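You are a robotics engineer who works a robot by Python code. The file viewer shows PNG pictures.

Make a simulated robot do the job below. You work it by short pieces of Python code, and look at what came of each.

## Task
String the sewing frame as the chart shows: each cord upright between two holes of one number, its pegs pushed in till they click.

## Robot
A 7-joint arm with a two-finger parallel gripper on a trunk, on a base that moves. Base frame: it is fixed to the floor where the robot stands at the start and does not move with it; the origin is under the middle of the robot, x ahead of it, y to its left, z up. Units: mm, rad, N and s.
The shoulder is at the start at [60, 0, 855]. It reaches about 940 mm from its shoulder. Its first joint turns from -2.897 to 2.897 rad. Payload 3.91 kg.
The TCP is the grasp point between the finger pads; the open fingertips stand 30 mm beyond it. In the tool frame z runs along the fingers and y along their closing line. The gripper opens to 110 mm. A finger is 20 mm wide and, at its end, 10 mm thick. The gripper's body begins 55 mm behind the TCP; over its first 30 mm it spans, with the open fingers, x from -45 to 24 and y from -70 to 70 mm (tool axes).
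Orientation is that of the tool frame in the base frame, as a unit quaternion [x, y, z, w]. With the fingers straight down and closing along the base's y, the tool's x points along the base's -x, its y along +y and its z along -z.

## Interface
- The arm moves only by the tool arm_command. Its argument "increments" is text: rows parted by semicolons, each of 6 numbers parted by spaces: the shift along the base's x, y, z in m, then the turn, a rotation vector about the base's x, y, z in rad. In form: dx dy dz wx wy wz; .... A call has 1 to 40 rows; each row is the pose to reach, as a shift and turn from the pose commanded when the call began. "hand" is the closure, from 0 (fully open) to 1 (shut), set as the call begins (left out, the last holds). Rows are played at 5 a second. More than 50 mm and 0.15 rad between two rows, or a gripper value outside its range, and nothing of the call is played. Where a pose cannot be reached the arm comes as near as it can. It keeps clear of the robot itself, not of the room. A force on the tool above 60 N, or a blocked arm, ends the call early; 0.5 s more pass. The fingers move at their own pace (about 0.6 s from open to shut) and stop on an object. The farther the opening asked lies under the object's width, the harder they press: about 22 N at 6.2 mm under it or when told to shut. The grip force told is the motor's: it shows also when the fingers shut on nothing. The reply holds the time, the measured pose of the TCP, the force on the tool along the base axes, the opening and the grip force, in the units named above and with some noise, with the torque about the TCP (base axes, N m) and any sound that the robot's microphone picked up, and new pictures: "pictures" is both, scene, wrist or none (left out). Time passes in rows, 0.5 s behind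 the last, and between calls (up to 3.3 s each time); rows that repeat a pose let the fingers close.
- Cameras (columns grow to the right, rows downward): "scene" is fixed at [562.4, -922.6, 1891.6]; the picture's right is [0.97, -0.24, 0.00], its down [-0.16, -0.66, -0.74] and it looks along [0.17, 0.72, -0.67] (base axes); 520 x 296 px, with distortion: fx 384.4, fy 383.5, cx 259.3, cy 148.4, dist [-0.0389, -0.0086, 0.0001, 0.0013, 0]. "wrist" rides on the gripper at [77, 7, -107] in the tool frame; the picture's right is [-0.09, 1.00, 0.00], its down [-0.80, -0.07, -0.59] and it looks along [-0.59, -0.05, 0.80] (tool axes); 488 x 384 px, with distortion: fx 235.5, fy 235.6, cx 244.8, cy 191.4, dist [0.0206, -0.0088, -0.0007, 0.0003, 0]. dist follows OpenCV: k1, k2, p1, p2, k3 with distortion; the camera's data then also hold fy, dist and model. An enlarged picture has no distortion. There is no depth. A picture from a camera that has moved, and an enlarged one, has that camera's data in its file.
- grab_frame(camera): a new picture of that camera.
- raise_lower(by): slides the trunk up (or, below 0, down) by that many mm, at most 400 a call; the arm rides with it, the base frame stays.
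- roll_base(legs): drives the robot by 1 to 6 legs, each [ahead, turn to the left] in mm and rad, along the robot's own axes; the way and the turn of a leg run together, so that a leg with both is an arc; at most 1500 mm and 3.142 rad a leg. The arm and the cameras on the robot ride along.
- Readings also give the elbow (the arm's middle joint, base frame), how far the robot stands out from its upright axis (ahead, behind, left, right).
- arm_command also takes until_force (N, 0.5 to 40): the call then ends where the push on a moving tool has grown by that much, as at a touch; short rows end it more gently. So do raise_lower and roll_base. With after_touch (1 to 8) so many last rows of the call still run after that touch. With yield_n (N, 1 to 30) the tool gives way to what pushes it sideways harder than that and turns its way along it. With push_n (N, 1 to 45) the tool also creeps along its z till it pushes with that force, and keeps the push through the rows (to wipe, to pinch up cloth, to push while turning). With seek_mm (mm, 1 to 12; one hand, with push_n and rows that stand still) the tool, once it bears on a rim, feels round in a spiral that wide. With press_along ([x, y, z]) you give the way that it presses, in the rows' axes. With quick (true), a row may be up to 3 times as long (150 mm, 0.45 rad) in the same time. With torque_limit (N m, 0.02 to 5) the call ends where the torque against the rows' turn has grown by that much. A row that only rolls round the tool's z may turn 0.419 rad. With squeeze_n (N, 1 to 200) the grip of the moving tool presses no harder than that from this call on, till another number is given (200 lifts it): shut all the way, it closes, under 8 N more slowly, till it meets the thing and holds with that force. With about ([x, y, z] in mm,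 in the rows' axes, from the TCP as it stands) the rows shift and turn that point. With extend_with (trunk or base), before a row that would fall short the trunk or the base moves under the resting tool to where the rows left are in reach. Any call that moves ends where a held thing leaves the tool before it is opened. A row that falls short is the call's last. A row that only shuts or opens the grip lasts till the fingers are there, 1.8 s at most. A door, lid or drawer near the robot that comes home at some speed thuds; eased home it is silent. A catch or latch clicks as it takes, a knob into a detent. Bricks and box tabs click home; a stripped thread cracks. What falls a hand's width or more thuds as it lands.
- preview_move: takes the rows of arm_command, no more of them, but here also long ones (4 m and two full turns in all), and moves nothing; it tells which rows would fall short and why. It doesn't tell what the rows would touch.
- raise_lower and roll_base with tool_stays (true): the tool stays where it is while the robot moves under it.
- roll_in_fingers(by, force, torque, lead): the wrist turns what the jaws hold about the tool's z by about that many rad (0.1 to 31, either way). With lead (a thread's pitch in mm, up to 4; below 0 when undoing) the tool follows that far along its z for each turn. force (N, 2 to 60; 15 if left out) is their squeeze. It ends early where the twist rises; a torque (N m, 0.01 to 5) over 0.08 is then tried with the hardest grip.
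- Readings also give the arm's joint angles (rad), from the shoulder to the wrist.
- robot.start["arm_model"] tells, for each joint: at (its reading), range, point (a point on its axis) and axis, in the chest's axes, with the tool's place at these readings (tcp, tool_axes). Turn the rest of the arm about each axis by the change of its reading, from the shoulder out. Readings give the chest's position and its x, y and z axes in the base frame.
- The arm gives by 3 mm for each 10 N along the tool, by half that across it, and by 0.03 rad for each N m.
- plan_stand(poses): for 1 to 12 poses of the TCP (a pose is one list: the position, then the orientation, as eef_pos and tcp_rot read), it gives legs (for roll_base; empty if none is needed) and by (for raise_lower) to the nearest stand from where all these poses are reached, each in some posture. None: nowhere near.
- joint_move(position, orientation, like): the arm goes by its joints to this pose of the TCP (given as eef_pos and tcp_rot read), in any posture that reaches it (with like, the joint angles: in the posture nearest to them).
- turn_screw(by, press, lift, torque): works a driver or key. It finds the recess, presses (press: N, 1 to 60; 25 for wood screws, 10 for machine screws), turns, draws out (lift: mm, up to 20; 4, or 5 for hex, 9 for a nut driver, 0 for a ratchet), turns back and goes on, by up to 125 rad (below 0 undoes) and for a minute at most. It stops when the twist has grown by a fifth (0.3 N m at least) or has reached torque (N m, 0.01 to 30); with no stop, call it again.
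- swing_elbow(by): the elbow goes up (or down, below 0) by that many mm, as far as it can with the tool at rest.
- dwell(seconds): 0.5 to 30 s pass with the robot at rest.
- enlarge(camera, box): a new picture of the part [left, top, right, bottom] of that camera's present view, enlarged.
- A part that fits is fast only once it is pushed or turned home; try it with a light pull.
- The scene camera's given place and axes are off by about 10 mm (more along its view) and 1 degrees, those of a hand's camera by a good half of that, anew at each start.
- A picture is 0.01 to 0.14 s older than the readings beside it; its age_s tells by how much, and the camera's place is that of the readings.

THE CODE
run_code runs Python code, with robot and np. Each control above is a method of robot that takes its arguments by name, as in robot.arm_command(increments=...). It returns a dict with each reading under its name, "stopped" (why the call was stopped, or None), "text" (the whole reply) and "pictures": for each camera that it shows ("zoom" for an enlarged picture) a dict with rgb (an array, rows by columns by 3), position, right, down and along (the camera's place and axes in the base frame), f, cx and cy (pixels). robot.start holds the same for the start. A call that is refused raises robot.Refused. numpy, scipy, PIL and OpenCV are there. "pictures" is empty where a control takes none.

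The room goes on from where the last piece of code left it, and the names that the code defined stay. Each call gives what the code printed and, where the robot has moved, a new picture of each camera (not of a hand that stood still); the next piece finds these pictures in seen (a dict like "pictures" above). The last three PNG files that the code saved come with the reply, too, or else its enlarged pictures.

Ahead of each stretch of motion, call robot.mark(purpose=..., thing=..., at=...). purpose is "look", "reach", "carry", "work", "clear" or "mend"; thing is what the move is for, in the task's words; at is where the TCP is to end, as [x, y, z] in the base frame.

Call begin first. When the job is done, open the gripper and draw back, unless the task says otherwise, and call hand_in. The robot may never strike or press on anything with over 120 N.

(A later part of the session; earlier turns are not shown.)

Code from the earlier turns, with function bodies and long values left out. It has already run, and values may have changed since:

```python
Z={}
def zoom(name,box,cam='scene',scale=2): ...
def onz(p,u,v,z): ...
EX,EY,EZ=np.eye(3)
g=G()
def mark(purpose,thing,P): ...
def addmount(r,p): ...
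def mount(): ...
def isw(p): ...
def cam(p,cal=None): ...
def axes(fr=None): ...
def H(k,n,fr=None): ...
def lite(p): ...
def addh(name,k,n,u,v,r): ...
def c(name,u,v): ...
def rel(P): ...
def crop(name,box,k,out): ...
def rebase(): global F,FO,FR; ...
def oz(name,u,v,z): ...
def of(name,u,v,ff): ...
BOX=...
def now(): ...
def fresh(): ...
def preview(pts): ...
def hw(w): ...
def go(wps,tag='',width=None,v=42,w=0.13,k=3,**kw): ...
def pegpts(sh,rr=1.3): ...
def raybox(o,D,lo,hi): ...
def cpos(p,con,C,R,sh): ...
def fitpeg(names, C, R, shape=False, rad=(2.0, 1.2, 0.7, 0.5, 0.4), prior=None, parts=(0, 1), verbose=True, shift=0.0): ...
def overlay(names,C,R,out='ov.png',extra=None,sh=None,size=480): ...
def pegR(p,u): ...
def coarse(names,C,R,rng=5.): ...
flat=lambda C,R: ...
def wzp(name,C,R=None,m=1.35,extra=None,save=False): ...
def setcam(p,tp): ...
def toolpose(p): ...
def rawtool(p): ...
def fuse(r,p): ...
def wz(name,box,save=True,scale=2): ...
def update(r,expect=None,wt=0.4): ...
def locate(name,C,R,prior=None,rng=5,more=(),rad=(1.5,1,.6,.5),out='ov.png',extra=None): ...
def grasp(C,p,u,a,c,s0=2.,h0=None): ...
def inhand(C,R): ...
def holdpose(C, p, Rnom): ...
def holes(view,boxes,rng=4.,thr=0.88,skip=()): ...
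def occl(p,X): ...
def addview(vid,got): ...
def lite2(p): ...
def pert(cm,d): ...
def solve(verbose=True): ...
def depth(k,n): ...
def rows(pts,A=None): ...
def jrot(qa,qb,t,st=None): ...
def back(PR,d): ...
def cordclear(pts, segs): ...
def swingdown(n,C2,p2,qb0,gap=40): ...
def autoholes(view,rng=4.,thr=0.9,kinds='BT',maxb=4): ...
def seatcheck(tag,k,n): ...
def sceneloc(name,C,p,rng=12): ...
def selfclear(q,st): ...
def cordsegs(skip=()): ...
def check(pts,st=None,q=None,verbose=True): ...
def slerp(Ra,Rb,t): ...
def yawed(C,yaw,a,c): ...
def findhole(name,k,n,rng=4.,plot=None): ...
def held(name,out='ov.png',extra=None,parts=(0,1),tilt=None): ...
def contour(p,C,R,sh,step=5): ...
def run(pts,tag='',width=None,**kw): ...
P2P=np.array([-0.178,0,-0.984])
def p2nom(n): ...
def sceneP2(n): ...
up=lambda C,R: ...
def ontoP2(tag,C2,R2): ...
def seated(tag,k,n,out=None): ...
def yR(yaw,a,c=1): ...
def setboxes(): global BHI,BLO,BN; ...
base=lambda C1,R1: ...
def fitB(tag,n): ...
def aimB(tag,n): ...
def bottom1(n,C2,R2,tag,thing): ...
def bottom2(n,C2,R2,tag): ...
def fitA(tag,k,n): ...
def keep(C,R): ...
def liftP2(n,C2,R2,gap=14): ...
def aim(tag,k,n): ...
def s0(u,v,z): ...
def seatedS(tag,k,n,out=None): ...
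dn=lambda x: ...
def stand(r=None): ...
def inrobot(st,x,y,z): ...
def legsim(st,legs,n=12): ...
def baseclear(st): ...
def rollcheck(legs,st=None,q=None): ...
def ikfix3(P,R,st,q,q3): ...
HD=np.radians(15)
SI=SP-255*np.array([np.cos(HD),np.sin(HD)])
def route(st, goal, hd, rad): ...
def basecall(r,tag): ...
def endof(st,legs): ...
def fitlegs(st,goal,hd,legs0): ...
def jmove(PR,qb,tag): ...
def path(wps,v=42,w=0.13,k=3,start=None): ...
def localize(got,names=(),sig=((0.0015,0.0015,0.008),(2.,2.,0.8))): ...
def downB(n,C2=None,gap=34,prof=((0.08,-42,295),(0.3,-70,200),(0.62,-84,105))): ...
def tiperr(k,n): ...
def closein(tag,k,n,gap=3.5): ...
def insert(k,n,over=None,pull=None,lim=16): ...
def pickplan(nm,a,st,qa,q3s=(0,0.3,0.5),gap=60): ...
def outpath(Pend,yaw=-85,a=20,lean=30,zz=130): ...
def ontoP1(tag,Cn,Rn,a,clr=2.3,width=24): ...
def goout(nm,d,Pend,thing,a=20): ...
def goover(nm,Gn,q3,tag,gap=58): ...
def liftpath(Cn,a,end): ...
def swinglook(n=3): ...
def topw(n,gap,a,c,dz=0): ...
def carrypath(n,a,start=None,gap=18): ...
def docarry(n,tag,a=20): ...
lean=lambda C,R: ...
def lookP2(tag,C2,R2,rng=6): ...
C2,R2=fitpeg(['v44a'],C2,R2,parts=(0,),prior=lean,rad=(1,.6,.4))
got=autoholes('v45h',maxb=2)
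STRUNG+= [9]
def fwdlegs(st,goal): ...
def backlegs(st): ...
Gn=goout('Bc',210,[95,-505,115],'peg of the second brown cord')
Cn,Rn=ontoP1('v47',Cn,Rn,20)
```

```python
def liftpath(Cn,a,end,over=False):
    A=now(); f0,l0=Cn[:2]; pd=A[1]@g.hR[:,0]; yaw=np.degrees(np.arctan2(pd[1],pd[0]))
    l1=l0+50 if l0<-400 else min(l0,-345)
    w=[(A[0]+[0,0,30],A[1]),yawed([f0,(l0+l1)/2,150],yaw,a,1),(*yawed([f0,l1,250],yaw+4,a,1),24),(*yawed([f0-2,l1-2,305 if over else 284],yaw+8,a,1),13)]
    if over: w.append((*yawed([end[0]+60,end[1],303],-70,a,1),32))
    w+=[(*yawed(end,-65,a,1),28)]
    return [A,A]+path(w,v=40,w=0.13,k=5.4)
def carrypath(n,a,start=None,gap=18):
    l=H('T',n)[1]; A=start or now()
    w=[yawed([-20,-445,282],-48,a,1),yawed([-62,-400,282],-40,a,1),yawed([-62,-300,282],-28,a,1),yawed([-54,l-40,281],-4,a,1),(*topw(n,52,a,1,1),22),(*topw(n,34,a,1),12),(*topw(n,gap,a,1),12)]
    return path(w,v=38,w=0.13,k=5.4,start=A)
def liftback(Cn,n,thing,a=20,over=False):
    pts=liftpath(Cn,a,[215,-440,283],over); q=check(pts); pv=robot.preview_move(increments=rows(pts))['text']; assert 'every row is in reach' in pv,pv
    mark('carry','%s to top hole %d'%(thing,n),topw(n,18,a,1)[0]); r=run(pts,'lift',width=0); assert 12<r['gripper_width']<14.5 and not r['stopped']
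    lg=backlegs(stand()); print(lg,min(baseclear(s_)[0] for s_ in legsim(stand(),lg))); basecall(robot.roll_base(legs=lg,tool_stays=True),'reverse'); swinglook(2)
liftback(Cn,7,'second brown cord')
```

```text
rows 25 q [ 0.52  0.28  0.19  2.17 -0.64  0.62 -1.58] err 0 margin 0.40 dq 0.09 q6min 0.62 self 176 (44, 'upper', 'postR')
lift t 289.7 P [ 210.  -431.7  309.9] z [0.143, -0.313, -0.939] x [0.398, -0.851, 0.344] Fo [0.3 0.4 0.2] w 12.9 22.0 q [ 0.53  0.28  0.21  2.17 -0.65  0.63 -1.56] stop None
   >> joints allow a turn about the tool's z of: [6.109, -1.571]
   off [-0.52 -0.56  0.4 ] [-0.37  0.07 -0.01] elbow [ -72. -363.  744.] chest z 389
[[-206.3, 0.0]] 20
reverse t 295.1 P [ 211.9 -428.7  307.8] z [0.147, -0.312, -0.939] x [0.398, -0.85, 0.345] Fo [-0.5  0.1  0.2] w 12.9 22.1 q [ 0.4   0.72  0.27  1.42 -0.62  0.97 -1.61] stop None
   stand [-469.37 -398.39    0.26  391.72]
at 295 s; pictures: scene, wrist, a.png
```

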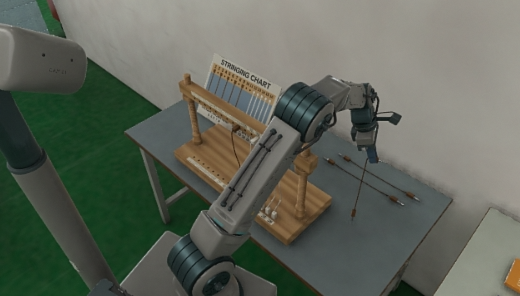

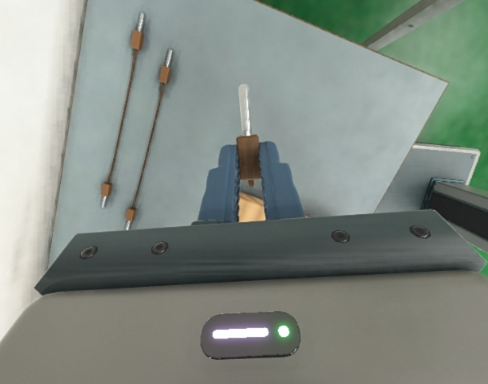

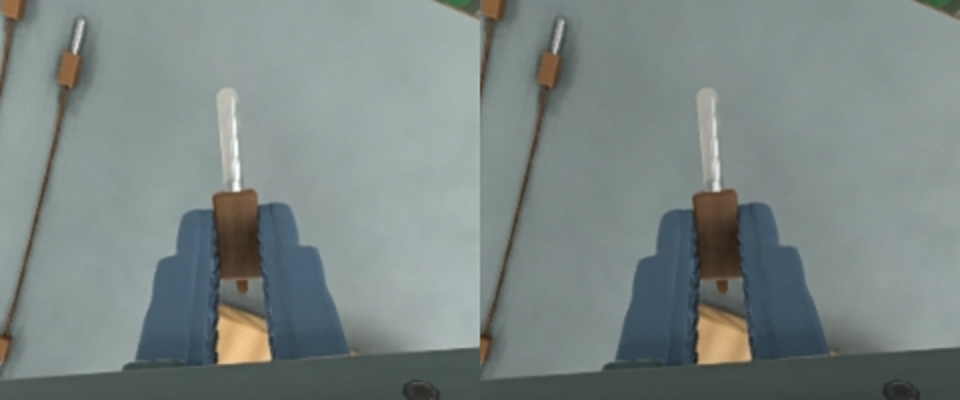

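```python
C,R=docarry(7,'v48')
```

```text
rows 29 q [-0.28  0.64  0.55  1.68 -0.84  0.87 -1.62] err 0 margin 0.11 dq 0.14 q6min 0.47 self 131 (43, 'hand(-31, -58, -69)', 'postR')
P2 to board corner 40.0
carry t 301.8 P [-24.   45.3 304.3] z [0.343, 0.001, -0.939] x [0.939, -0.006, 0.343] Fo [-0.3  0.6 -0.1] w 12.9 21.7 q [-0.21  0.67  0.66  1.68 -0.91  0.91 -1.57] stop None
   >> joints allow a turn about the tool's z of: [5.934, -1.571]
   off [-0.12  0.24  1.04] [ 0.1  -0.2  -0.23] elbow [-191. -243.  669.] chest z 392
   holes [('T7', 0.91, 0.64, -0.87), ('T8', 0.91, 0.38, -0.86), ('T6', 0.9, 0.87, -0.8), ('T10', 0.9, -0.14, -1.05), ('T5', 0.9, 1.21, -1.04)]
   holes [('B8', 0.98, 0.83, 0.0), ('B6', 0.99, 0.84, -0.04), ('B5', 0.98, 0.9, -0.05), ('B10', 0.99, 0.78, 0.04), ('B4', 0.98, 0.91, -0.04), ('B11', 0.99, 0.75, 0.02), ('B3', 0.98, 0.94, -0.06), ('B2', 0.98, 0.95, -0.06)]
   localized: shift [ 0.36 -0.57 -0.28] [-0.05  0.07 -0.01] rms 0.27
   free fit: offset from pick 0.82
   in tool [ 0.02 -0.2  28.29] was [ 0.18  0.   28.34]
   hole-tip [17.84  0.35 -1.22] tilt deg [0.   0.13 0.22]
at 302 s; pictures: scene, wrist, ov.png
```

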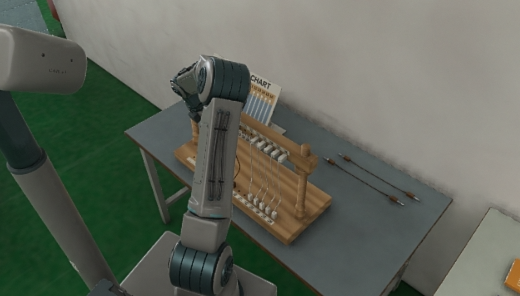

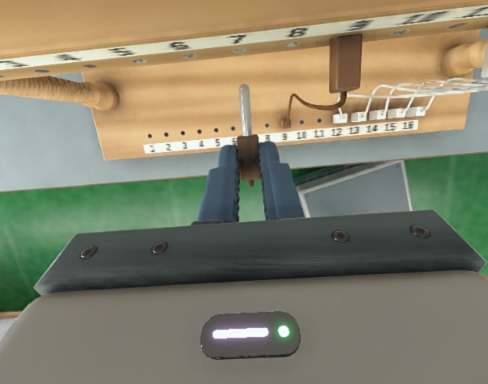

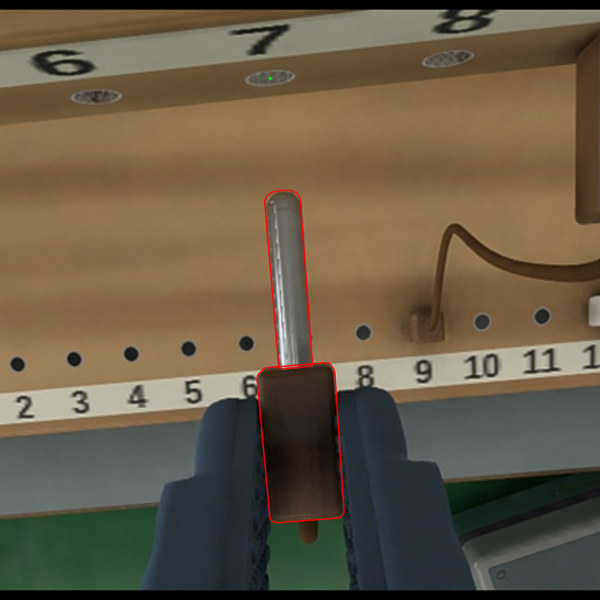

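```python
def biasT(dz=0.7): g.hC=g.hC-now()[1].T@(EZ*dz)
biasT(); r=insert('T',7); assert g.snap
C2,R2=bottom1(7,p2nom(7),pegR(P2P,-EX),'v49','brown')
C,R=bottom2(7,C2,R2,'v49')
```

```text
insert T7 t 305.4 P [ 23.9  45.  303.6] z [0.337, 0.002, -0.942] x [0.942, 0.004, 0.337] Fo [-1.6  0.1 -1.2] w 12.9 21.9 q [-0.18  0.74  0.65  1.56 -0.9   0.94 -1.69] stop None
   >> joints allow a turn about the tool's z of: [5.934, -1.396] | heard: snap
   off [-0.18  0.15  0.11] [0.03 0.18 0.29] elbow [-169. -248.  652.] chest z 391
   depth 30.0 lateral [ 0.    0.44 -0.05]
rows 15 q [-0.95  1.24  0.06  1.79 -1.84  1.06 -0.15] err 0 margin 0.65 dq 0.20 q6min 0.72 self 156 (61, 'hand(10, 58, -69)', 'bar')
down t 309.1 P [-97.2  44.7  34.9] z [0.863, -0.001, -0.505] x [0.505, -0.001, 0.863] Fo [ 0.3  0.1 -0.1] w 20.1 0.1 q [-0.85  1.24  0.18  1.79 -1.9   1.16 -0.18] stop None
   >> joints allow a turn about the tool's z of: [3.84, -2.793]
   off [-1.41 -0.2  -0.45] [ 0.02  0.06 -0.  ] elbow [-251.  -49.  478.] chest z 390
   holes [('B8', 0.98, -0.07, -1.3), ('B6', 0.97, -0.37, -1.18), ('B5', 0.97, -0.53, -1.12), ('B10', 0.97, 0.23, -1.5), ('B11', 0.96, 0.39, -1.57), ('B4', 0.96, -0.74, -1.18), ('B3', 0.96, -0.9, -1.12), ('B2', 0.95, -0.96, -1.14)]
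   localized: shift [0.51 0.07 0.73] [-0.01 -0.02  0.09] rms 0.40
C [-44.36  44.24   5.39] axis [-0.163, 0.001, -0.987] y [0.002, -1.0, -0.001] sd [0.18 0.03 0.23] [0.2 0.3 0.3] rms 1.08  shifts []
   in tool [ 0.27  0.82 59.81] [-0.93 -0.    0.36]
onto P2 t 310.4 P [-66.2  44.   18.9] z [0.864, -0.0, -0.503] x [0.503, 0.002, 0.864] Fo [-0.2  0.4 -0.3] w 24.0 0.1 q [-0.82  1.28  0.14  1.73 -1.94  1.12 -0.2 ] stop None
   >> joints allow a turn about the tool's z of: [3.84, -2.793]
   off [ 0.72  0.4  -0.08] [-0.09  0.41  0.  ] elbow [-236.  -51.  461.] chest z 390
   holes [('B8', 0.97, 0.53, -1.18), ('B6', 0.97, 0.35, -1.11), ('B5', 0.97, 0.26, -1.09), ('B10', 0.95, 0.6, -1.35), ('B11', 0.95, 0.64, -1.4), ('B4', 0.96, 0.06, -1.18), ('B3', 0.96, -0.08, -1.15), ('B2', 0.96, -0.31, -1.06)]
   localized: shift [ 0.86 -0.64  0.38] [ 0.09 -0.01  0.14] rms 0.43
C [-43.86  44.12   4.88] axis [-0.167, -0.003, -0.986] y [0.002, -1.0, 0.002] sd [0.14 0.03 0.21] [0.2 0.2 0.3] rms 1.72  shifts []
   in tool [-2.32 -0.22 25.99] [-0.94  0.    0.35]
   residual [-0.79  0.28 -0.85]
rows 10 q [-0.89  1.23 -0.01  1.73 -1.92  1.14 -0.18] err 0 margin 0.78 dq 0.05 q6min 1.10 self 159 (63, 'hand(10, 58, -69)', 'cords')
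lift P2 t 313.0 P [-26.   45.2  70.1] z [0.937, -0.001, -0.35] x [0.35, 0.001, 0.937] Fo [0.1 0.3 0. ] w 13.2 21.4 q [-0.83  1.24  0.08  1.72 -1.96  1.21 -0.21] stop None
   >> joints allow a turn about the tool's z of: [3.84, -2.793]
   off [-2.03  0.83 -0.2 ] [-0.05 -0.11 -0.  ] elbow [-238.  -52.  478.] chest z 392
   holes [('B7', 0.96, -0.11, -0.69), ('B5', 0.97, -0.01, -0.71), ('B10', 0.96, -0.33, -0.8), ('B11', 0.96, -0.4, -0.83), ('B4', 0.95, -0.04, -0.77), ('B3', 0.95, 0.01, -0.77), ('B2', 0.96, 0.0, -0.74)]
   localized: shift [ 0.94  0.07 -0.3 ] [0.04 0.   0.04] rms 0.29
   in tool [-2.32 -0.3  26.  ] [-0.942, 0.003, 0.337] was [-2.32  0.   25.99] [-0.936, 0.0, 0.351]
   hole-tip [  1.36  -0.95 -13.58] tilt deg [ 0.17 -0.78  0.  ]
at 313 s; pictures: scene, wrist, ov.png
```

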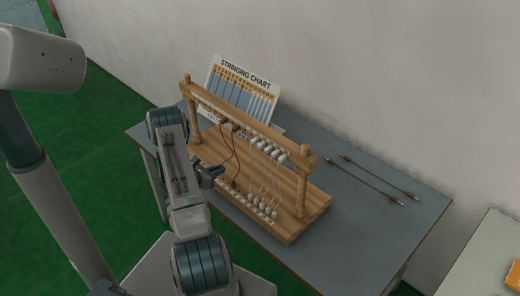

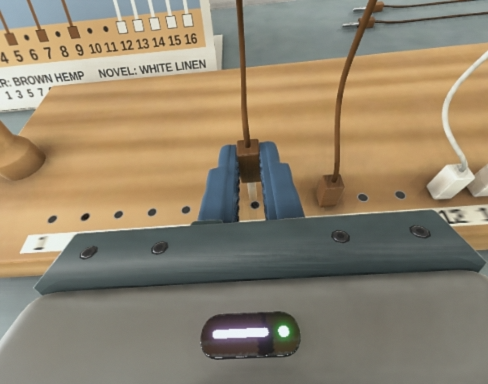

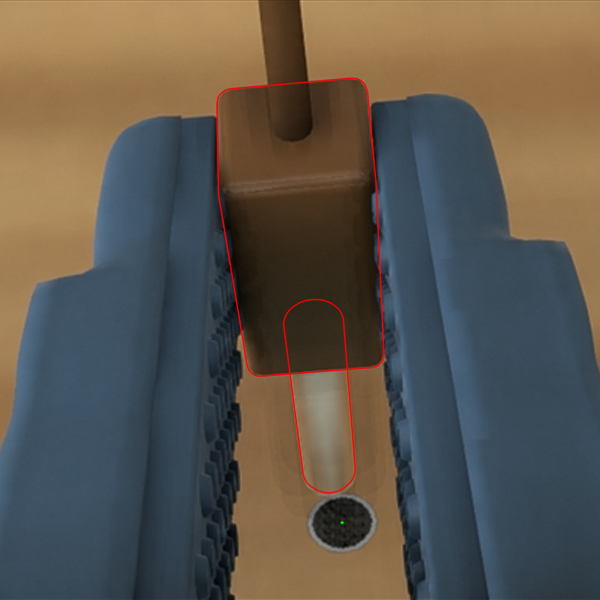

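```python
def biasB(df=0.4): g.hC=g.hC-now()[1].T@(EX*df)
biasB(); r=insert('B',7); assert g.snap
got=autoholes('v50h',maxb=2); localize(got); d_=[seated('x','B',n) for n in(9,7)]
assert min(d_)>29.3
STRUNG+= [7]; BOX['cords']=([-8,-235,30],[60,55,280]); setboxes()
def outpath(Pend,yaw=-85,a=20,lean=28,zz=125):
    A=now(); l=A[0][1]; Re=yR(yaw,a)
    w=[(*back(A,30),15),(np.array([-88,l-30,75.]),yR(-10,58))]
    if l>-60: w.append((np.array([-90,-170,zz-15.]),yR(-35,44)))
    w+=[(np.array([-87,-320,zz*1.]),yR(-60,lean+5)),(np.array([-50,-480,zz*1.]),yR(-80,lean)),(np.array(Pend,float),Re)]
    return [A]+path(w,v=44,w=0.12,k=2)
Gn=goout('Bb',200,[170,-525,100],'peg of the third brown cord')
Cn,Rn=goover('Bb',Gn,0.25,'v51')
Cn,Rn=ontoP1('v52',Cn,Rn,20)
```

```text
insert B7 t 316.4 P [-24.8  44.8  25.6] z [0.941, -0.001, -0.338] x [0.338, 0.001, 0.941] Fo [-0.6 -0.9 -2.9] w 13.2 22.6 q [-0.84  1.36  0.06  1.63 -1.98  1.22 -0.18] stop None
   >> joints allow a turn about the tool's z of: [3.84, -2.967] | heard: snap
   off [-0.98  0.26  0.05] [-0.23  0.09  0.  ] elbow [-238.  -46.  437.] chest z 392
   depth 30.3 lateral [-1.06  0.04  0.  ]
   holes [('B5', 0.96, 0.03, -1.12), ('B10', 0.96, 0.31, -1.35)]
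   localized: shift [ 1.03 -0.18  0.23] [-0.   -0.01  0.08] rms 0.19
   B9 depth 31.40 [ 0.68 -0.39 12.58]
   B7 depth 29.69 [ 0.11  0.05 14.31]
rows 25 q [ 0.52  1.04  0.2   1.49 -0.84  0.72 -1.14] err 0 margin 0.13 dq 0.26 q6min 0.37 self 87 (37, 'hand(10, -58, -69)', 'cords')
(32, 0, (5, -19, 25))
out t 321.9 P [ 167.3 -526.    99.3] z [0.026, -0.347, -0.938] x [0.084, -0.934, 0.348] Fo [-0.5 -0.5 -0.4] w 19.0 0.0 q [ 0.55  1.05  0.26  1.5  -0.91  0.75 -1.1 ] stop None
   >> joints allow a turn about the tool's z of: [5.411, -2.094]
   off [-2.81 -0.94 -1.14] [-0.35  0.3  -0.05] elbow [ -74. -475.  550.] chest z 391
end [-274.07 -348.02    0.26  390.62] legs/chest clear [21 86] arm (98, 'fore', 'bar') tcp [ 363. -475.   99.]
forward t 323.7 P [ 361.6 -474.2   99.4] z [0.026, -0.349, -0.937] x [0.079, -0.934, 0.35] Fo [-0.6  0.6  0.5] w 19.0 0.1 q [ 0.55  1.04  0.26  1.5  -0.91  0.74 -1.1 ] stop None
   stand [-273.46 -347.62    0.26  391.42]
[ 0.48  1.25  0.25  1.23 -0.86  0.81 -1.08] (71, 'upper', 'postR') 40.4136092030613
rows 6 q [ 0.49  1.37  0.22  1.13 -0.86  0.77 -1.1 ] err 0 margin 0.69 dq 0.04 q6min 0.77 self 251 (50, 'upper', 'postR')
over Bb t 324.9 P [ 403.3 -452.6   40.1] z [0.003, -0.337, -0.942] x [0.005, -0.942, 0.337] Fo [-0.7 -0.4  0.5] w 19.0 0.1 q [ 0.48  1.25  0.26  1.23 -0.86  0.82 -1.08] stop None
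   off [ 0.27  0.4  -0.46] elbow [ 149. -405.  476.] chest z 391
C [ 403.48 -481.84  -40.96] axis [-0.001, -1.0, 0.0] y [1.0, -0.001, 0.0] sd [0.03 0.04 0.36] [0.2 0.2 0.1] rms 0.24  shifts []
   in tool [ 0.04 -0.49 86.  ] [0.94 0.01 0.34]
onto peg t 326.2 P [ 402.8 -471.3  -13.7] z [-0.008, -0.344, -0.939] x [0.001, -0.939, 0.344] Fo [-0.4  0.5  0.2] w 23.9 0.0 q [ 0.49  1.38  0.23  1.12 -0.87  0.79 -1.1 ] stop None
   >> joints allow a turn about the tool's z of: [5.061, -1.92]
   off [-1.21  1.2   0.29] [-0.12  0.41 -0.11] elbow [ 154. -411.  431.] chest z 391
C [ 402.75 -481.1   -40.7 ] axis [-0.001, -1.0, -0.001] y [1.0, -0.001, 0.0] sd [0.03 0.06 0.28] [0.2 0.2 0.2] rms 0.37  shifts []
   in tool [-0.11 -0.51 28.59] [ 0.94 -0.    0.34]
   residual [ 0.3  -0.3   0.04]
at 326 s; pictures: scene, wrist, ov.png
```

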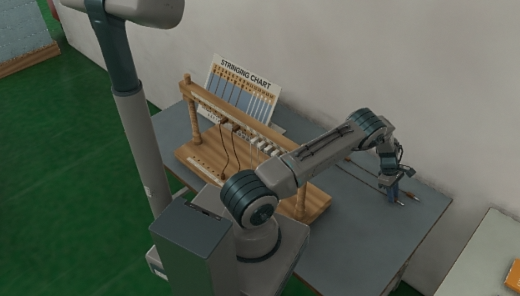

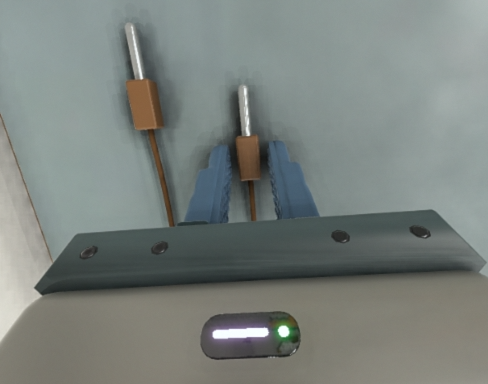

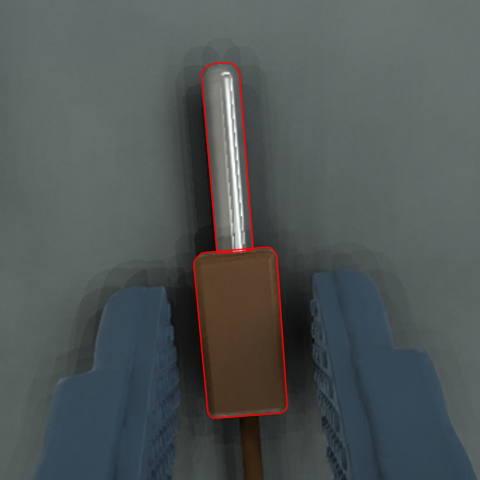

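```python
liftback(Cn,5,'third brown cord')
zoom('s18',[310,150,410,240])
```

```text
rows 26 q [ 0.66  0.3   0.37  2.15 -0.72  0.66 -1.5 ] err 0 margin 0.41 dq 0.12 q6min 0.66 self 181 (49, 'upper', 'postR')
lift t 332.2 P [ 211.4 -432.2  310.2] z [0.15, -0.314, -0.937] x [0.398, -0.849, 0.348] Fo [ 1.  -0.3 -0.7] w 13.0 21.8 q [ 0.77  0.32  0.48  2.15 -0.78  0.68 -1.46] stop None
   >> joints allow a turn about the tool's z of: [6.109, -1.92]
   off [ 0.81 -0.89 -0.12] [-0.1  -0.19  0.16] elbow [ -74. -390.  738.] chest z 391
[[-200.5, 0.0]] 21
reverse t 337.1 P [ 211.2 -434.1  309.1] z [0.149, -0.315, -0.937] x [0.396, -0.85, 0.348] Fo [-0.3 -0.7 -0.9] w 13.0 21.9 q [ 0.53  0.75  0.48  1.43 -0.79  1.03 -1.52] stop None
   stand [-468.79 -399.35    0.26  390.52]
s18 (295, 520, 3) {'f': 1248.6, 'cx': -68.8, 'cy': -5.2}
at 338 s; pictures: scene, wrist, a.png, s18.png
```

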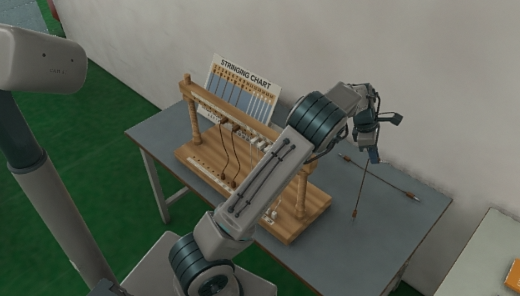

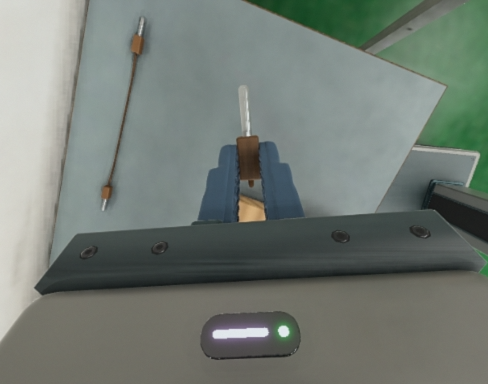

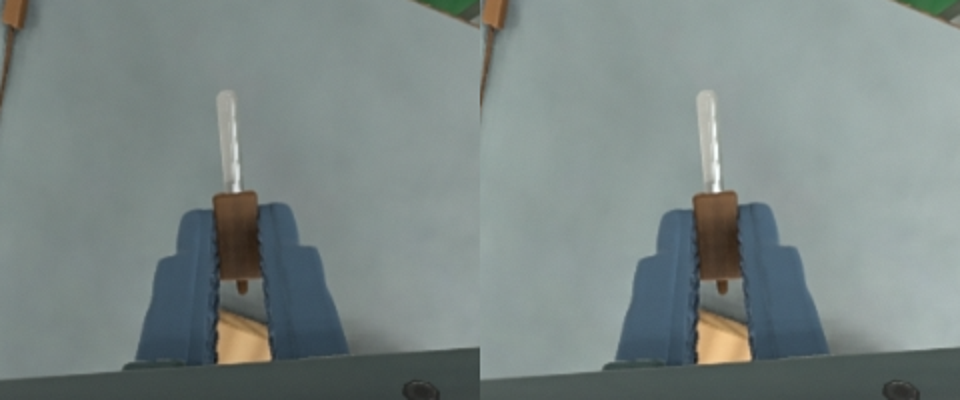

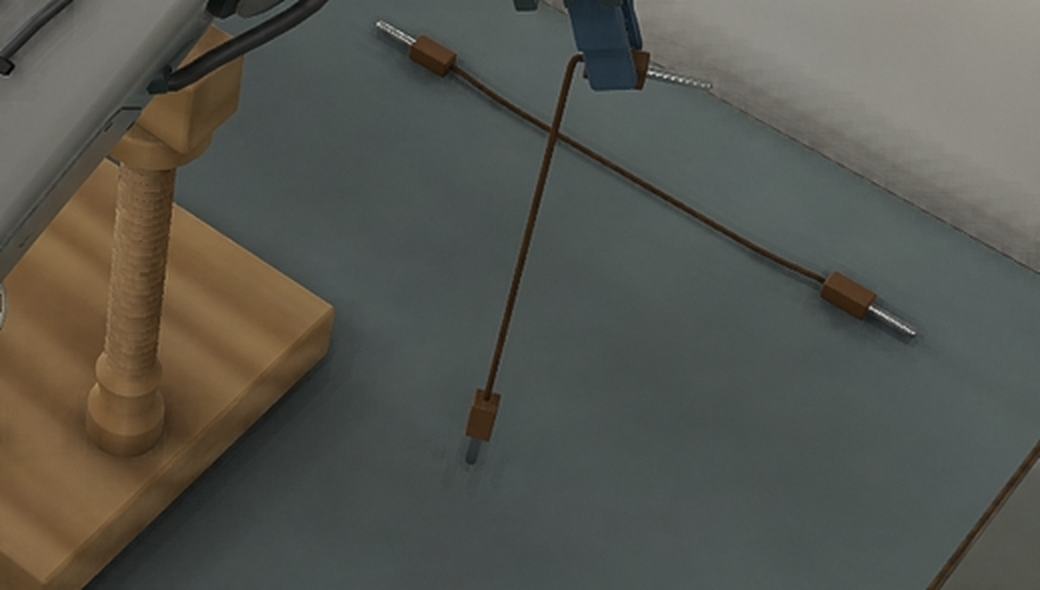

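```python
C,R=docarry(5,'v53')
d_=[seated('x','T',n) for n in(7,)]
```

```text
rows 31 q [-0.33  0.78  0.65  1.47 -0.92  1.02 -1.58] err 0 margin 0.11 dq 0.14 q6min 0.49 self 131 (44, 'hand(-31, -58, -69)', 'postR')
P2 to board corner 39.0
carry t 345.2 P [-24.  104.7 302.5] z [0.342, -0.002, -0.94] x [0.94, 0.0, 0.342] Fo [-0.4 -0.3  0.5] w 13.0 21.8 q [-0.24  0.84  0.81  1.48 -1.04  1.09 -1.52] stop None
   >> joints allow a turn about the tool's z of: [5.76, -1.571]
   off [ 0.15 -0.72 -1.22] [-0.11  0.24 -0.04] elbow [-160. -218.  625.] chest z 391
   holes [('T5', 0.88, 0.47, -4.62), ('T6', 0.88, -0.41, -4.68), ('T4', 0.88, 1.27, -4.55), ('T8', 0.86, -2.22, -4.95), ('T2', 0.94, 2.84, -4.61)]
   holes [('B6', 0.98, 0.34, -1.7), ('B4', 0.99, 0.28, -1.69), ('B3', 0.98, 0.23, -1.67), ('B8', 0.98, 0.39, -1.69), ('B2', 0.98, 0.21, -1.66), ('B1', 0.98, 0.16, -1.64), ('B10', 0.97, 0.34, -1.88), ('B11', 0.97, 0.35, -1.89)]
   localized: shift [ 1.02 -0.39  0.26] [ 0.02 -0.13  0.04] rms 0.37
   free fit: offset from pick 1.26
   in tool [-0.41 -0.22 28.47] was [-0.11  0.   28.59]
   hole-tip [17.23  0.81  0.38] tilt deg [-0.   -0.12 -0.01]
   T7 depth 30.37 [-13.63  -0.05  -0.46]
at 346 s; pictures: scene, wrist, ov.png
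```

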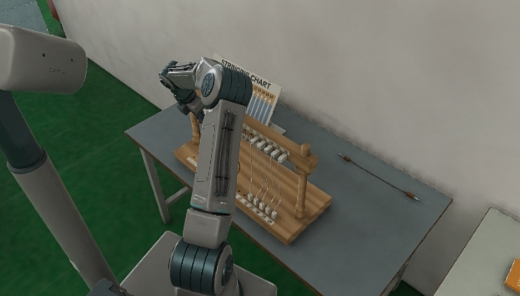

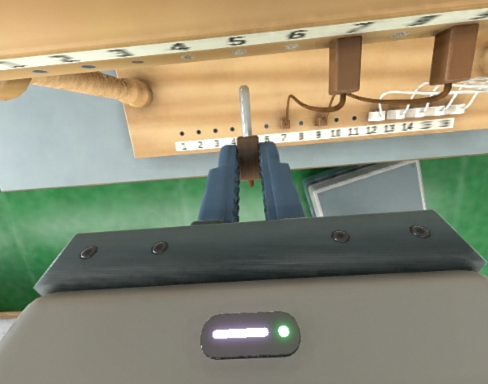

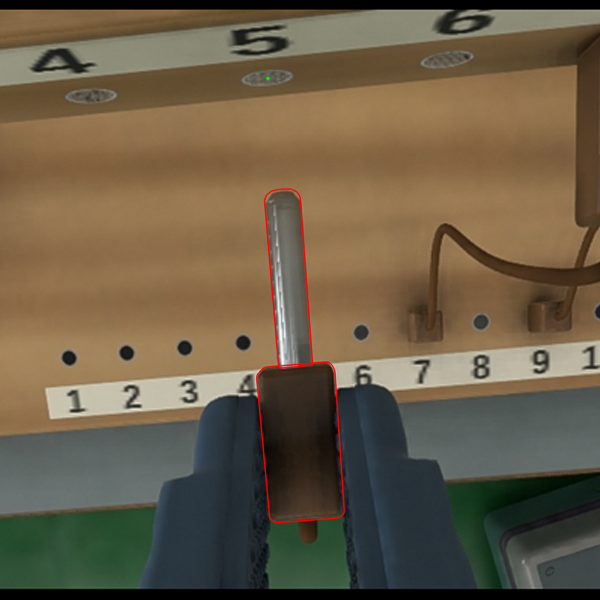

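```python
biasT(0.5); r=insert('T',5); assert g.snap
C2,R2=bottom1(5,p2nom(5),pegR(P2P,-EX),'v54','brown')
d_=[seated('x','B',n) for n in(7,9)]
C,R=bottom2(5,C2,R2,'v54')
```

```text
insert T5 t 349.4 P [ 22.7 105.  304.2] z [0.345, 0.003, -0.939] x [0.939, -0.004, 0.345] Fo [-1.3 -0.2 -1. ] w 13.0 21.6 q [-0.22  0.9   0.82  1.35 -1.05  1.12 -1.63] stop None
   >> joints allow a turn about the tool's z of: [5.76, -1.396] | heard: snap
   off [-1.19  0.47  0.4 ] [ 0.24  0.02 -0.14] elbow [-143. -216.  603.] chest z 390
   depth 29.1 lateral [0.   0.46 0.39]
rows 15 q [-0.91  1.29  0.17  1.59 -1.79  1.12 -0.34] err 0 margin 0.77 dq 0.15 q6min 0.90 self 179 (61, 'hand(10, 58, -69)', 'bar')
down t 352.8 P [-98.1 106.4  34.7] z [0.866, 0.004, -0.5] x [0.5, -0.002, 0.866] Fo [-0.1 -0.   0.2] w 20.2 0.0 q [-0.81  1.31  0.3   1.59 -1.88  1.23 -0.37] stop None
   >> joints allow a turn about the tool's z of: [4.014, -2.618]
   off [-2.54  1.07 -0.04] [ 0.17 -0.3   0.16] elbow [-238.  -48.  452.] chest z 389
   holes [('B6', 0.97, 0.68, -1.4), ('B4', 0.97, 0.45, -1.31), ('B3', 0.97, 0.34, -1.26), ('B8', 0.96, 0.88, -1.55), ('B10', 0.96, 1.1, -1.64), ('B2', 0.95, 0.14, -1.35), ('B1', 0.96, -0.06, -1.27)]
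   localized: shift [ 0.75 -0.79  0.59] [ 0.03 -0.02  0.12] rms 0.35
C [-44.23 104.36   5.13] axis [-0.161, 0.002, -0.987] y [0.003, -1.0, -0.003] sd [0.2  0.03 0.25] [0.2 0.3 0.3] rms 1.19  shifts []
   in tool [-0.08  1.19 60.77] [-0.94  0.    0.35]
   B7 depth 30.89 [ 0.86 -0.16 13.08]
   B9 depth 31.80 [ 1.44 -1.06 12.18]
onto P2 t 354.1 P [-66.2 104.4  19.1] z [0.867, -0.006, -0.498] x [0.498, -0.004, 0.867] Fo [-0.6 -0.3  0. ] w 24.1 0.0 q [-0.78  1.35  0.27  1.52 -1.9   1.19 -0.39] stop None
   >> joints allow a turn about the tool's z of: [4.014, -2.618]
   off [ 0.16  0.46 -0.44] [-0.06  0.21 -0.34] elbow [-229.  -51.  437.] chest z 389
   holes [('B6', 0.96, 0.86, -0.38), ('B4', 0.96, 1.0, -0.36), ('B3', 0.97, 1.06, -0.34), ('B8', 0.95, 0.67, -0.53), ('B2', 0.95, 1.0, -0.48), ('B1', 0.95, 1.02, -0.47)]
   localized: shift [ 0.69 -1.   -0.27] [0.05 0.   0.06] rms 0.45
C [-43.75 104.31   4.66] axis [-0.163, -0.001, -0.987] y [0.005, -1.0, -0.0] sd [0.13 0.03 0.2 ] [0.1 0.2 0.3] rms 1.83  shifts []
   in tool [-1.37 -0.78 25.95] [-0.94  0.    0.35]
   residual [-0.3   0.67  0.07]
rows 10 q [-0.87  1.29  0.09  1.52 -1.87  1.18 -0.37] err 0 margin 0.71 dq 0.04 q6min 1.17 self 176 (63, 'hand(10, 58, -69)', 'cords')
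lift P2 t 356.8 P [-23.7 106.3  73.7] z [0.937, -0.007, -0.35] x [0.35, 0.003, 0.937] Fo [0.3 0.1 0.1] w 13.0 22.1 q [-0.79  1.3   0.21  1.52 -1.94  1.26 -0.41] stop None
   >> joints allow a turn about the tool's z of: [4.014, -2.618]
   off [-0.39  1.26  3.47] [-0.2  -0.01 -0.13] elbow [-227.  -52.  458.] chest z 393
   holes [('B5', 0.96, 0.27, 0.24), ('B3', 0.96, 0.73, 0.24), ('B8', 0.95, -0.48, 0.03), ('B10', 0.95, -1.02, 0.03), ('B2', 0.94, 0.88, 0.17), ('B1', 0.95, 1.04, 0.22)]
   localized: shift [ 0.63 -0.33 -1.33] [0.05 0.02 0.07] rms 0.52
   in tool [-1.83 -0.31 25.7 ] [-0.941, -0.005, 0.34] was [-1.37  0.   25.95] [-0.936, 0.0, 0.351]
   hole-tip [  0.68  -1.31 -15.79] tilt deg [-0.15 -0.7   0.  ]
at 357 s; pictures: scene, wrist, ov.png
```

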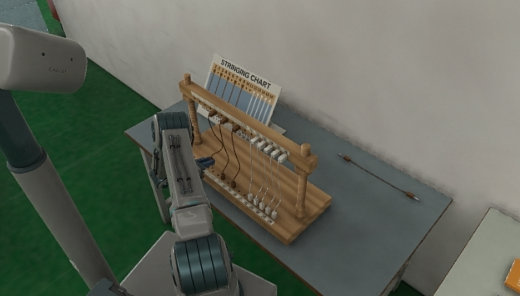

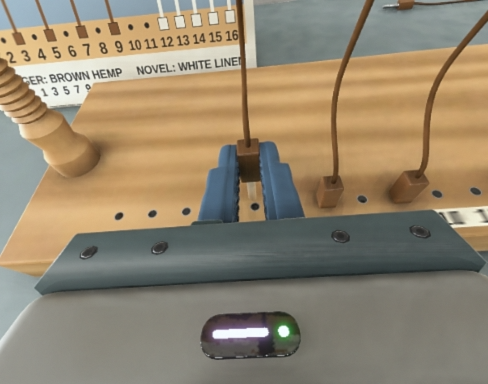

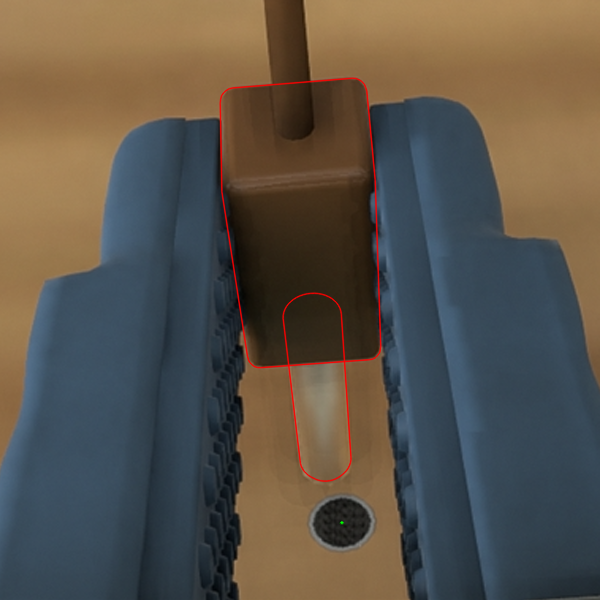

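```python
def seated(tag,k,n,out=None):
    d=axes()[:,0] if k=='T' else -EZ; C=H(k,n)-d*14; R=pegR(d,EZ if k=='T' else -EX); wzp(tag,C,R,m=1.2)
    C,R=fitpeg([tag],C,R,parts=(0,),prior=lambda C1,R1:np.r_[np.cross(R1[:,0],d)/0.01,np.cross(C1-H(k,n),d)/0.25],rad=(1.5,1,.6,.4),verbose=False)
    if out: overlay([tag],C,R,out)
    v=C-cam(Z[tag])['position']; v/=np.linalg.norm(v); Mx=np.eye(3)-np.outer(d,d); t=-((Mx@v)@(C-H(k,n)))/((Mx@v)@v); C2_=C+v*t
    dep=(C2_-H(k,n))@d+44; print('   %s%d depth %.2f (ray shift %.1f)'%(k,n,dep,t)); return dep
biasB(); r=insert('B',5); assert g.snap
got=autoholes('v55h',maxb=2); localize(got); d_=[seated('x','B',n) for n in(9,7,5)]
assert min(d_)>29.3
STRUNG+= [5]; BOX['cords']=([-8,-235,30],[60,115,280]); setboxes()
Gn=goout('Ba',250,[175,-560,100],'peg of the fourth brown cord')
Cn,Rn=goover('Ba',Gn,0.35,'v56')
```

```text
insert B5 t 360.2 P [-23.8 104.8  26.4] z [0.942, -0.004, -0.334] x [0.334, 0.002, 0.942] Fo [ 0.4 -0.4  2.9] w 13.0 21.4 q [-0.8   1.42  0.2   1.41 -1.96  1.27 -0.38] stop None
   >> joints allow a turn about the tool's z of: [3.84, -2.618] | heard: snap
   off [-0.66 -0.1   0.93] [ 0.07 -0.27 -0.13] elbow [-227.  -49.  412.] chest z 392
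   depth 29.3 lateral [-0.4  -0.08  0.  ]
   holes [('B3', 0.96, 0.11, 0.12), ('B8', 0.95, -0.6, -0.01)]
   localized: shift [ 0.41  0.16 -0.6 ] [0.   0.01 0.05] rms 0.25
   B9 depth 30.37 (ray shift -2.7)
   B7 depth 30.03 (ray shift -2.3)
   B5 depth 29.63 (ray shift -0.6)
rows 27 q [ 0.59  1.06  0.24  1.45 -0.87  0.73 -1.19] err 0 margin 0.13 dq 0.24 q6min 0.42 self 87 (34, 'hand(10, -58, -69)', 'cords')
(31, 0, (5, -19, 25))
out t 366.0 P [ 174.1 -559.9   99.3] z [0.034, -0.342, -0.939] x [0.085, -0.935, 0.344] Fo [-0.1  0.3 -1.3] w 18.8 0.1 q [ 0.65  1.08  0.34  1.45 -0.98  0.78 -1.14] stop None
   >> joints allow a turn about the tool's z of: [5.411, -1.92]
   off [-0.54  0.18 -1.11] [-0.03 -0.17  0.26] elbow [ -81. -508.  541.] chest z 389
end [-225.91 -334.94    0.26  389.32] legs/chest clear [21 36] arm (91, 'hand(10, -58, -69)', 'wall') tcp [ 417. -496.   98.]
forward t 367.9 P [ 420.9 -494.5   98.5] z [0.034, -0.342, -0.939] x [0.085, -0.935, 0.344] Fo [-0.5  0.4  0. ] w 18.8 0.1 q [ 0.65  1.07  0.33  1.46 -0.98  0.77 -1.14] stop None
   stand [-221.03 -334.55    0.26  389.72]
[ 0.6   1.29  0.35  1.15 -0.95  0.87 -1.14] (42, 'hand(-31, -58, -95)', 'wall') 40.48549210891055
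rows 6 q [ 0.6   1.42  0.31  1.03 -0.94  0.83 -1.18] err 0 margin 0.64 dq 0.04 q6min 0.83 self 240 (38, 'upper', 'postR')
over Ba t 369.0 P [ 462.7 -490.2   40.4] z [-0.007, -0.341, -0.94] x [-0.003, -0.94, 0.341] Fo [-0.1 -0.9 -0.3] w 18.8 0.0 q [ 0.61  1.3   0.37  1.14 -0.97  0.89 -1.13] stop None
   off [-0.67 -0.28 -0.88] elbow [ 191. -439.  457.] chest z 390
C [ 463.38 -518.48  -41.64] axis [-0.003, -1.0, 0.0] y [1.0, -0.003, 0.0] sd [0.03 0.04 0.36] [0.2 0.2 0.1] rms 0.25  shifts []
   in tool [-1.6  -0.96 85.79] [ 0.94 -0.    0.34]
at 369 s; pictures: scene, wrist, ov.png
```

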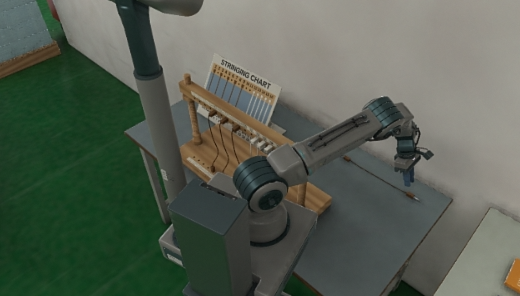

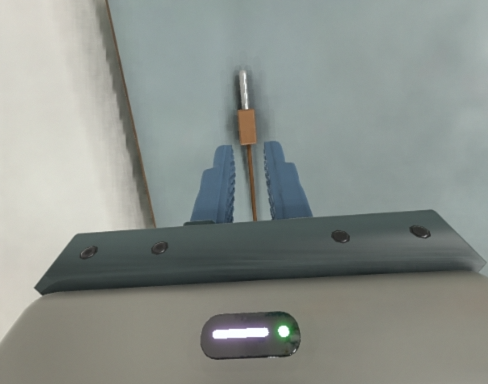

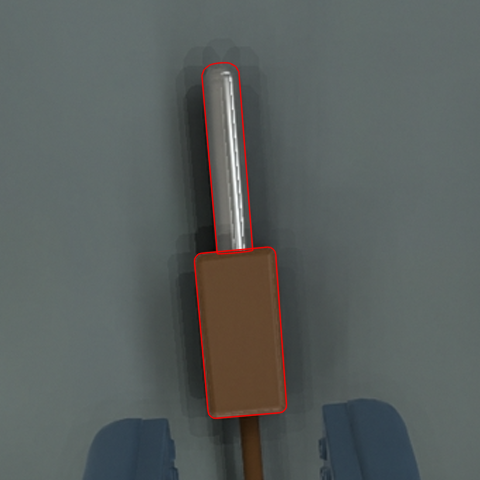

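```python
print('table back edge',[onz(cam(g.img),u,v,-48.).round() for u,v in[(105,0),(154,222)]])
Cn,Rn=ontoP1('v57',Cn,Rn,20)
assert abs(g.dy)<3 and g.hC0[2]<30.2
liftback(Cn,3,'fourth brown cord')
```

```text
table back edge [array([ 564., -621.,  -48.]), array([ 564., -436.,  -48.])]
onto peg t 370.5 P [ 463.9 -508.3  -11.7] z [0.005, -0.342, -0.94] x [0.001, -0.94, 0.342] Fo [ 0.6 -0.6  1.1] w 23.9 0.1 q [ 0.62  1.42  0.34  1.04 -0.98  0.84 -1.16] stop None
   >> joints allow a turn about the tool's z of: [5.061, -1.92]
   off [0.31 1.27 2.27] [ 0.03 -0.27  0.33] elbow [ 198. -440.  411.] chest z 390
C [ 464.1  -518.58  -41.33] axis [-0.001, -1.0, -0.0] y [1.0, -0.001, 0.0] sd [0.03 0.05 0.28] [0.2 0.2 0.2] rms 0.44  shifts []
   in tool [ 0.17 -0.26 30.7 ] [0.94 0.   0.34]
   residual [ 0.44 -1.2  -1.88]
Traceback (most recent call last):
  File "code118", line 4, in <module>
    assert abs(g.dy)<3 and g.hC0[2]<30.2
           ^^^^^^^^^^^^^^^^^^^^^^^^^^^^^
AssertionError
at 370 s; pictures: scene, wrist, ov.png
```

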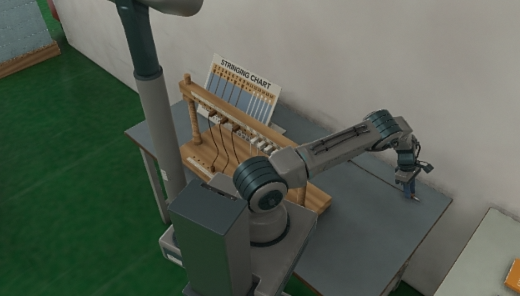

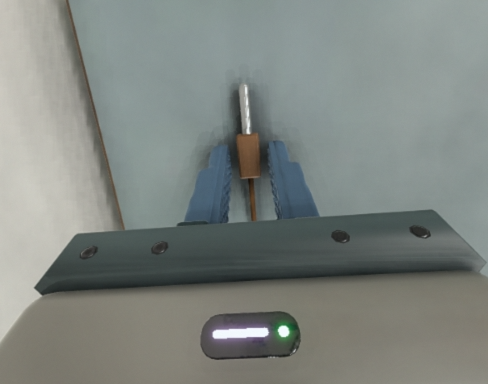

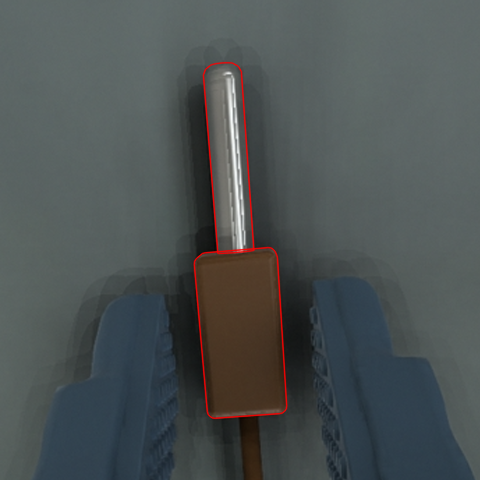

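```python
P,Rt=now(); r=run([(P+[0.3,-1.0,-2.0],Rt)],'lower')
Cn,Rn=locate('v58',Cn,Rn,flat,rng=3); keep(Cn,Rn)
assert abs(g.dy)<3 and g.hC0[2]<30.2
liftback(Cn,3,'fourth brown cord')
```

```text
lower t 371.0 P [ 463.5 -509.8  -15.3] z [0.005, -0.342, -0.94] x [0.001, -0.94, 0.342] Fo [ 0.7  0.5 -0.8] w 23.9 0.1 q [ 0.62  1.43  0.34  1.03 -0.98  0.84 -1.16] stop None
   >> joints allow a turn about the tool's z of: [5.061, -1.92]
   off [-0.48 -0.43 -0.22] [ 0.01  0.03 -0.04] elbow [ 199. -442.  408.] chest z 390
C [ 463.89 -518.43  -41.11] axis [-0.003, -1.0, -0.001] y [1.0, -0.003, 0.0] sd [0.03 0.06 0.28] [0.2 0.2 0.2] rms 0.37  shifts []
   in tool [-0.34 -0.07 28.  ] [0.94 0.01 0.34]
rows 29 q [ 0.82  0.2   0.46  2.31 -0.74  0.59 -1.52] err 0 margin 0.26 dq 0.11 q6min 0.59 self 132 (40, 'upper', 'postR')
lift t 377.3 P [ 211.1 -433.2  307.3] z [0.144, -0.309, -0.94] x [0.394, -0.853, 0.341] Fo [-0.7 -0.  -0.6] w 13.3 21.6 q [ 1.    0.23  0.65  2.31 -0.8   0.62 -1.46] stop None
   >> joints allow a turn about the tool's z of: [4.712, -1.92]
   off [-0.39 -1.78 -1.75] [ 0.11 -0.02 -0.13] elbow [ -63. -380.  752.] chest z 390
[[-254.9, 0.0]] 20
reverse t 383.5 P [ 208.4 -431.1  307.1] z [0.148, -0.306, -0.94] x [0.401, -0.851, 0.34] Fo [-0.1 -0.  -0.5] w 13.3 21.8 q [ 0.62  0.79  0.62  1.42 -0.88  1.09 -1.47] stop None
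   stand [-471.77 -400.9     0.26  389.02]
at 384 s; pictures: scene, wrist, ov.png, a.png
```

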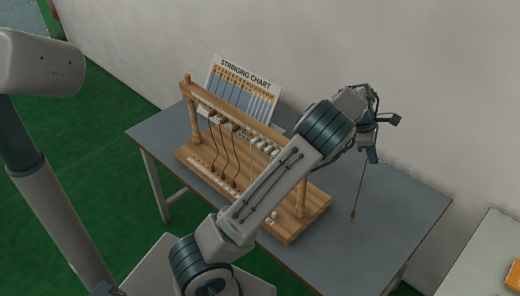

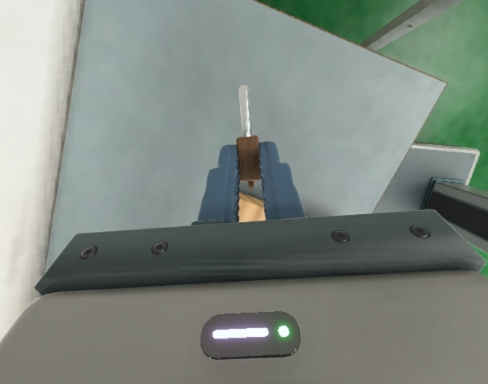

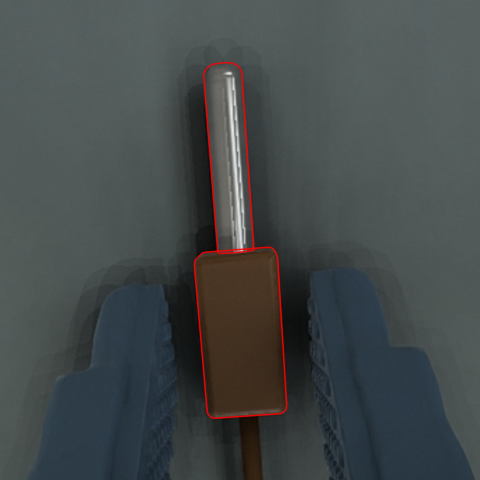

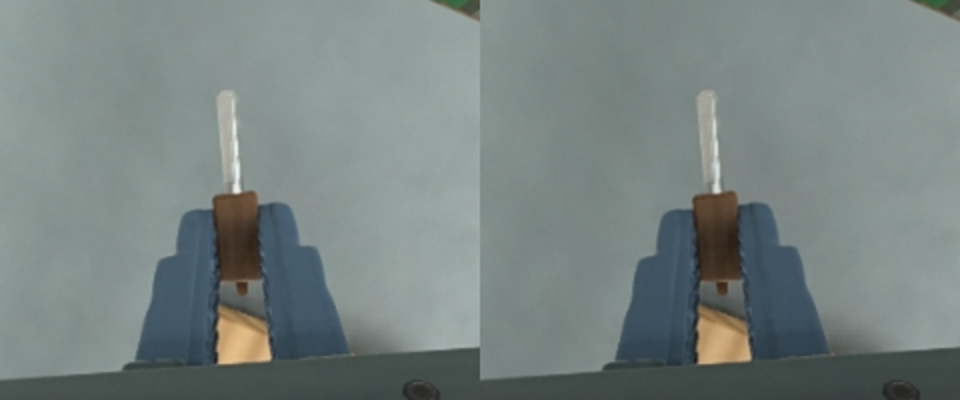

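```python
C,R=docarry(3,'v59')
d_=[seated('x','T',n) for n in(5,)]
```

```text
rows 32 q [-0.43  0.93  0.68  1.2  -0.95  1.16 -1.62] err 0 margin 0.12 dq 0.14 q6min 0.52 self 135 (44, 'hand(-31, -58, -69)', 'postR')
P2 to board corner 39.0
carry t 390.6 P [-23.1 165.9 303.5] z [0.342, -0.001, -0.94] x [0.94, -0.004, 0.342] Fo [ 0.6 -0.2  0.2] w 13.3 22.1 q [-0.35  1.    0.87  1.2  -1.11  1.24 -1.57] stop None
   >> joints allow a turn about the tool's z of: [5.585, -1.396]
   off [0.59 1.05 0.38] [ 0.06  0.01 -0.17] elbow [-159. -171.  577.] chest z 389
   holes [('T3', 0.89, 0.35, -1.73), ('T4', 0.9, -0.04, -1.76), ('T6', 0.89, -0.79, -2.06), ('T1', 0.96, 0.98, -1.62)]
   holes [('B4', 0.97, 0.53, -0.82), ('B2', 0.98, 0.51, -0.81), ('B1', 0.98, 0.52, -0.79), ('B6', 0.97, 0.51, -0.81), ('B8', 0.97, 0.51, -0.92), ('B10', 0.98, 0.52, -0.96), ('B11', 0.98, 0.52, -0.99)]
   localized: shift [ 0.4  -0.34 -0.08] [-0.03 -0.08  0.04] rms 0.26
   free fit: offset from pick 0.88
   in tool [-0.53 -0.19 27.93] was [-0.34  0.   28.  ]
   hole-tip [17.28 -0.64 -0.8 ] tilt deg [0.   0.06 0.12]
   T5 depth 29.97 (ray shift -0.3)
at 391 s; pictures: scene, wrist, ov.png
```

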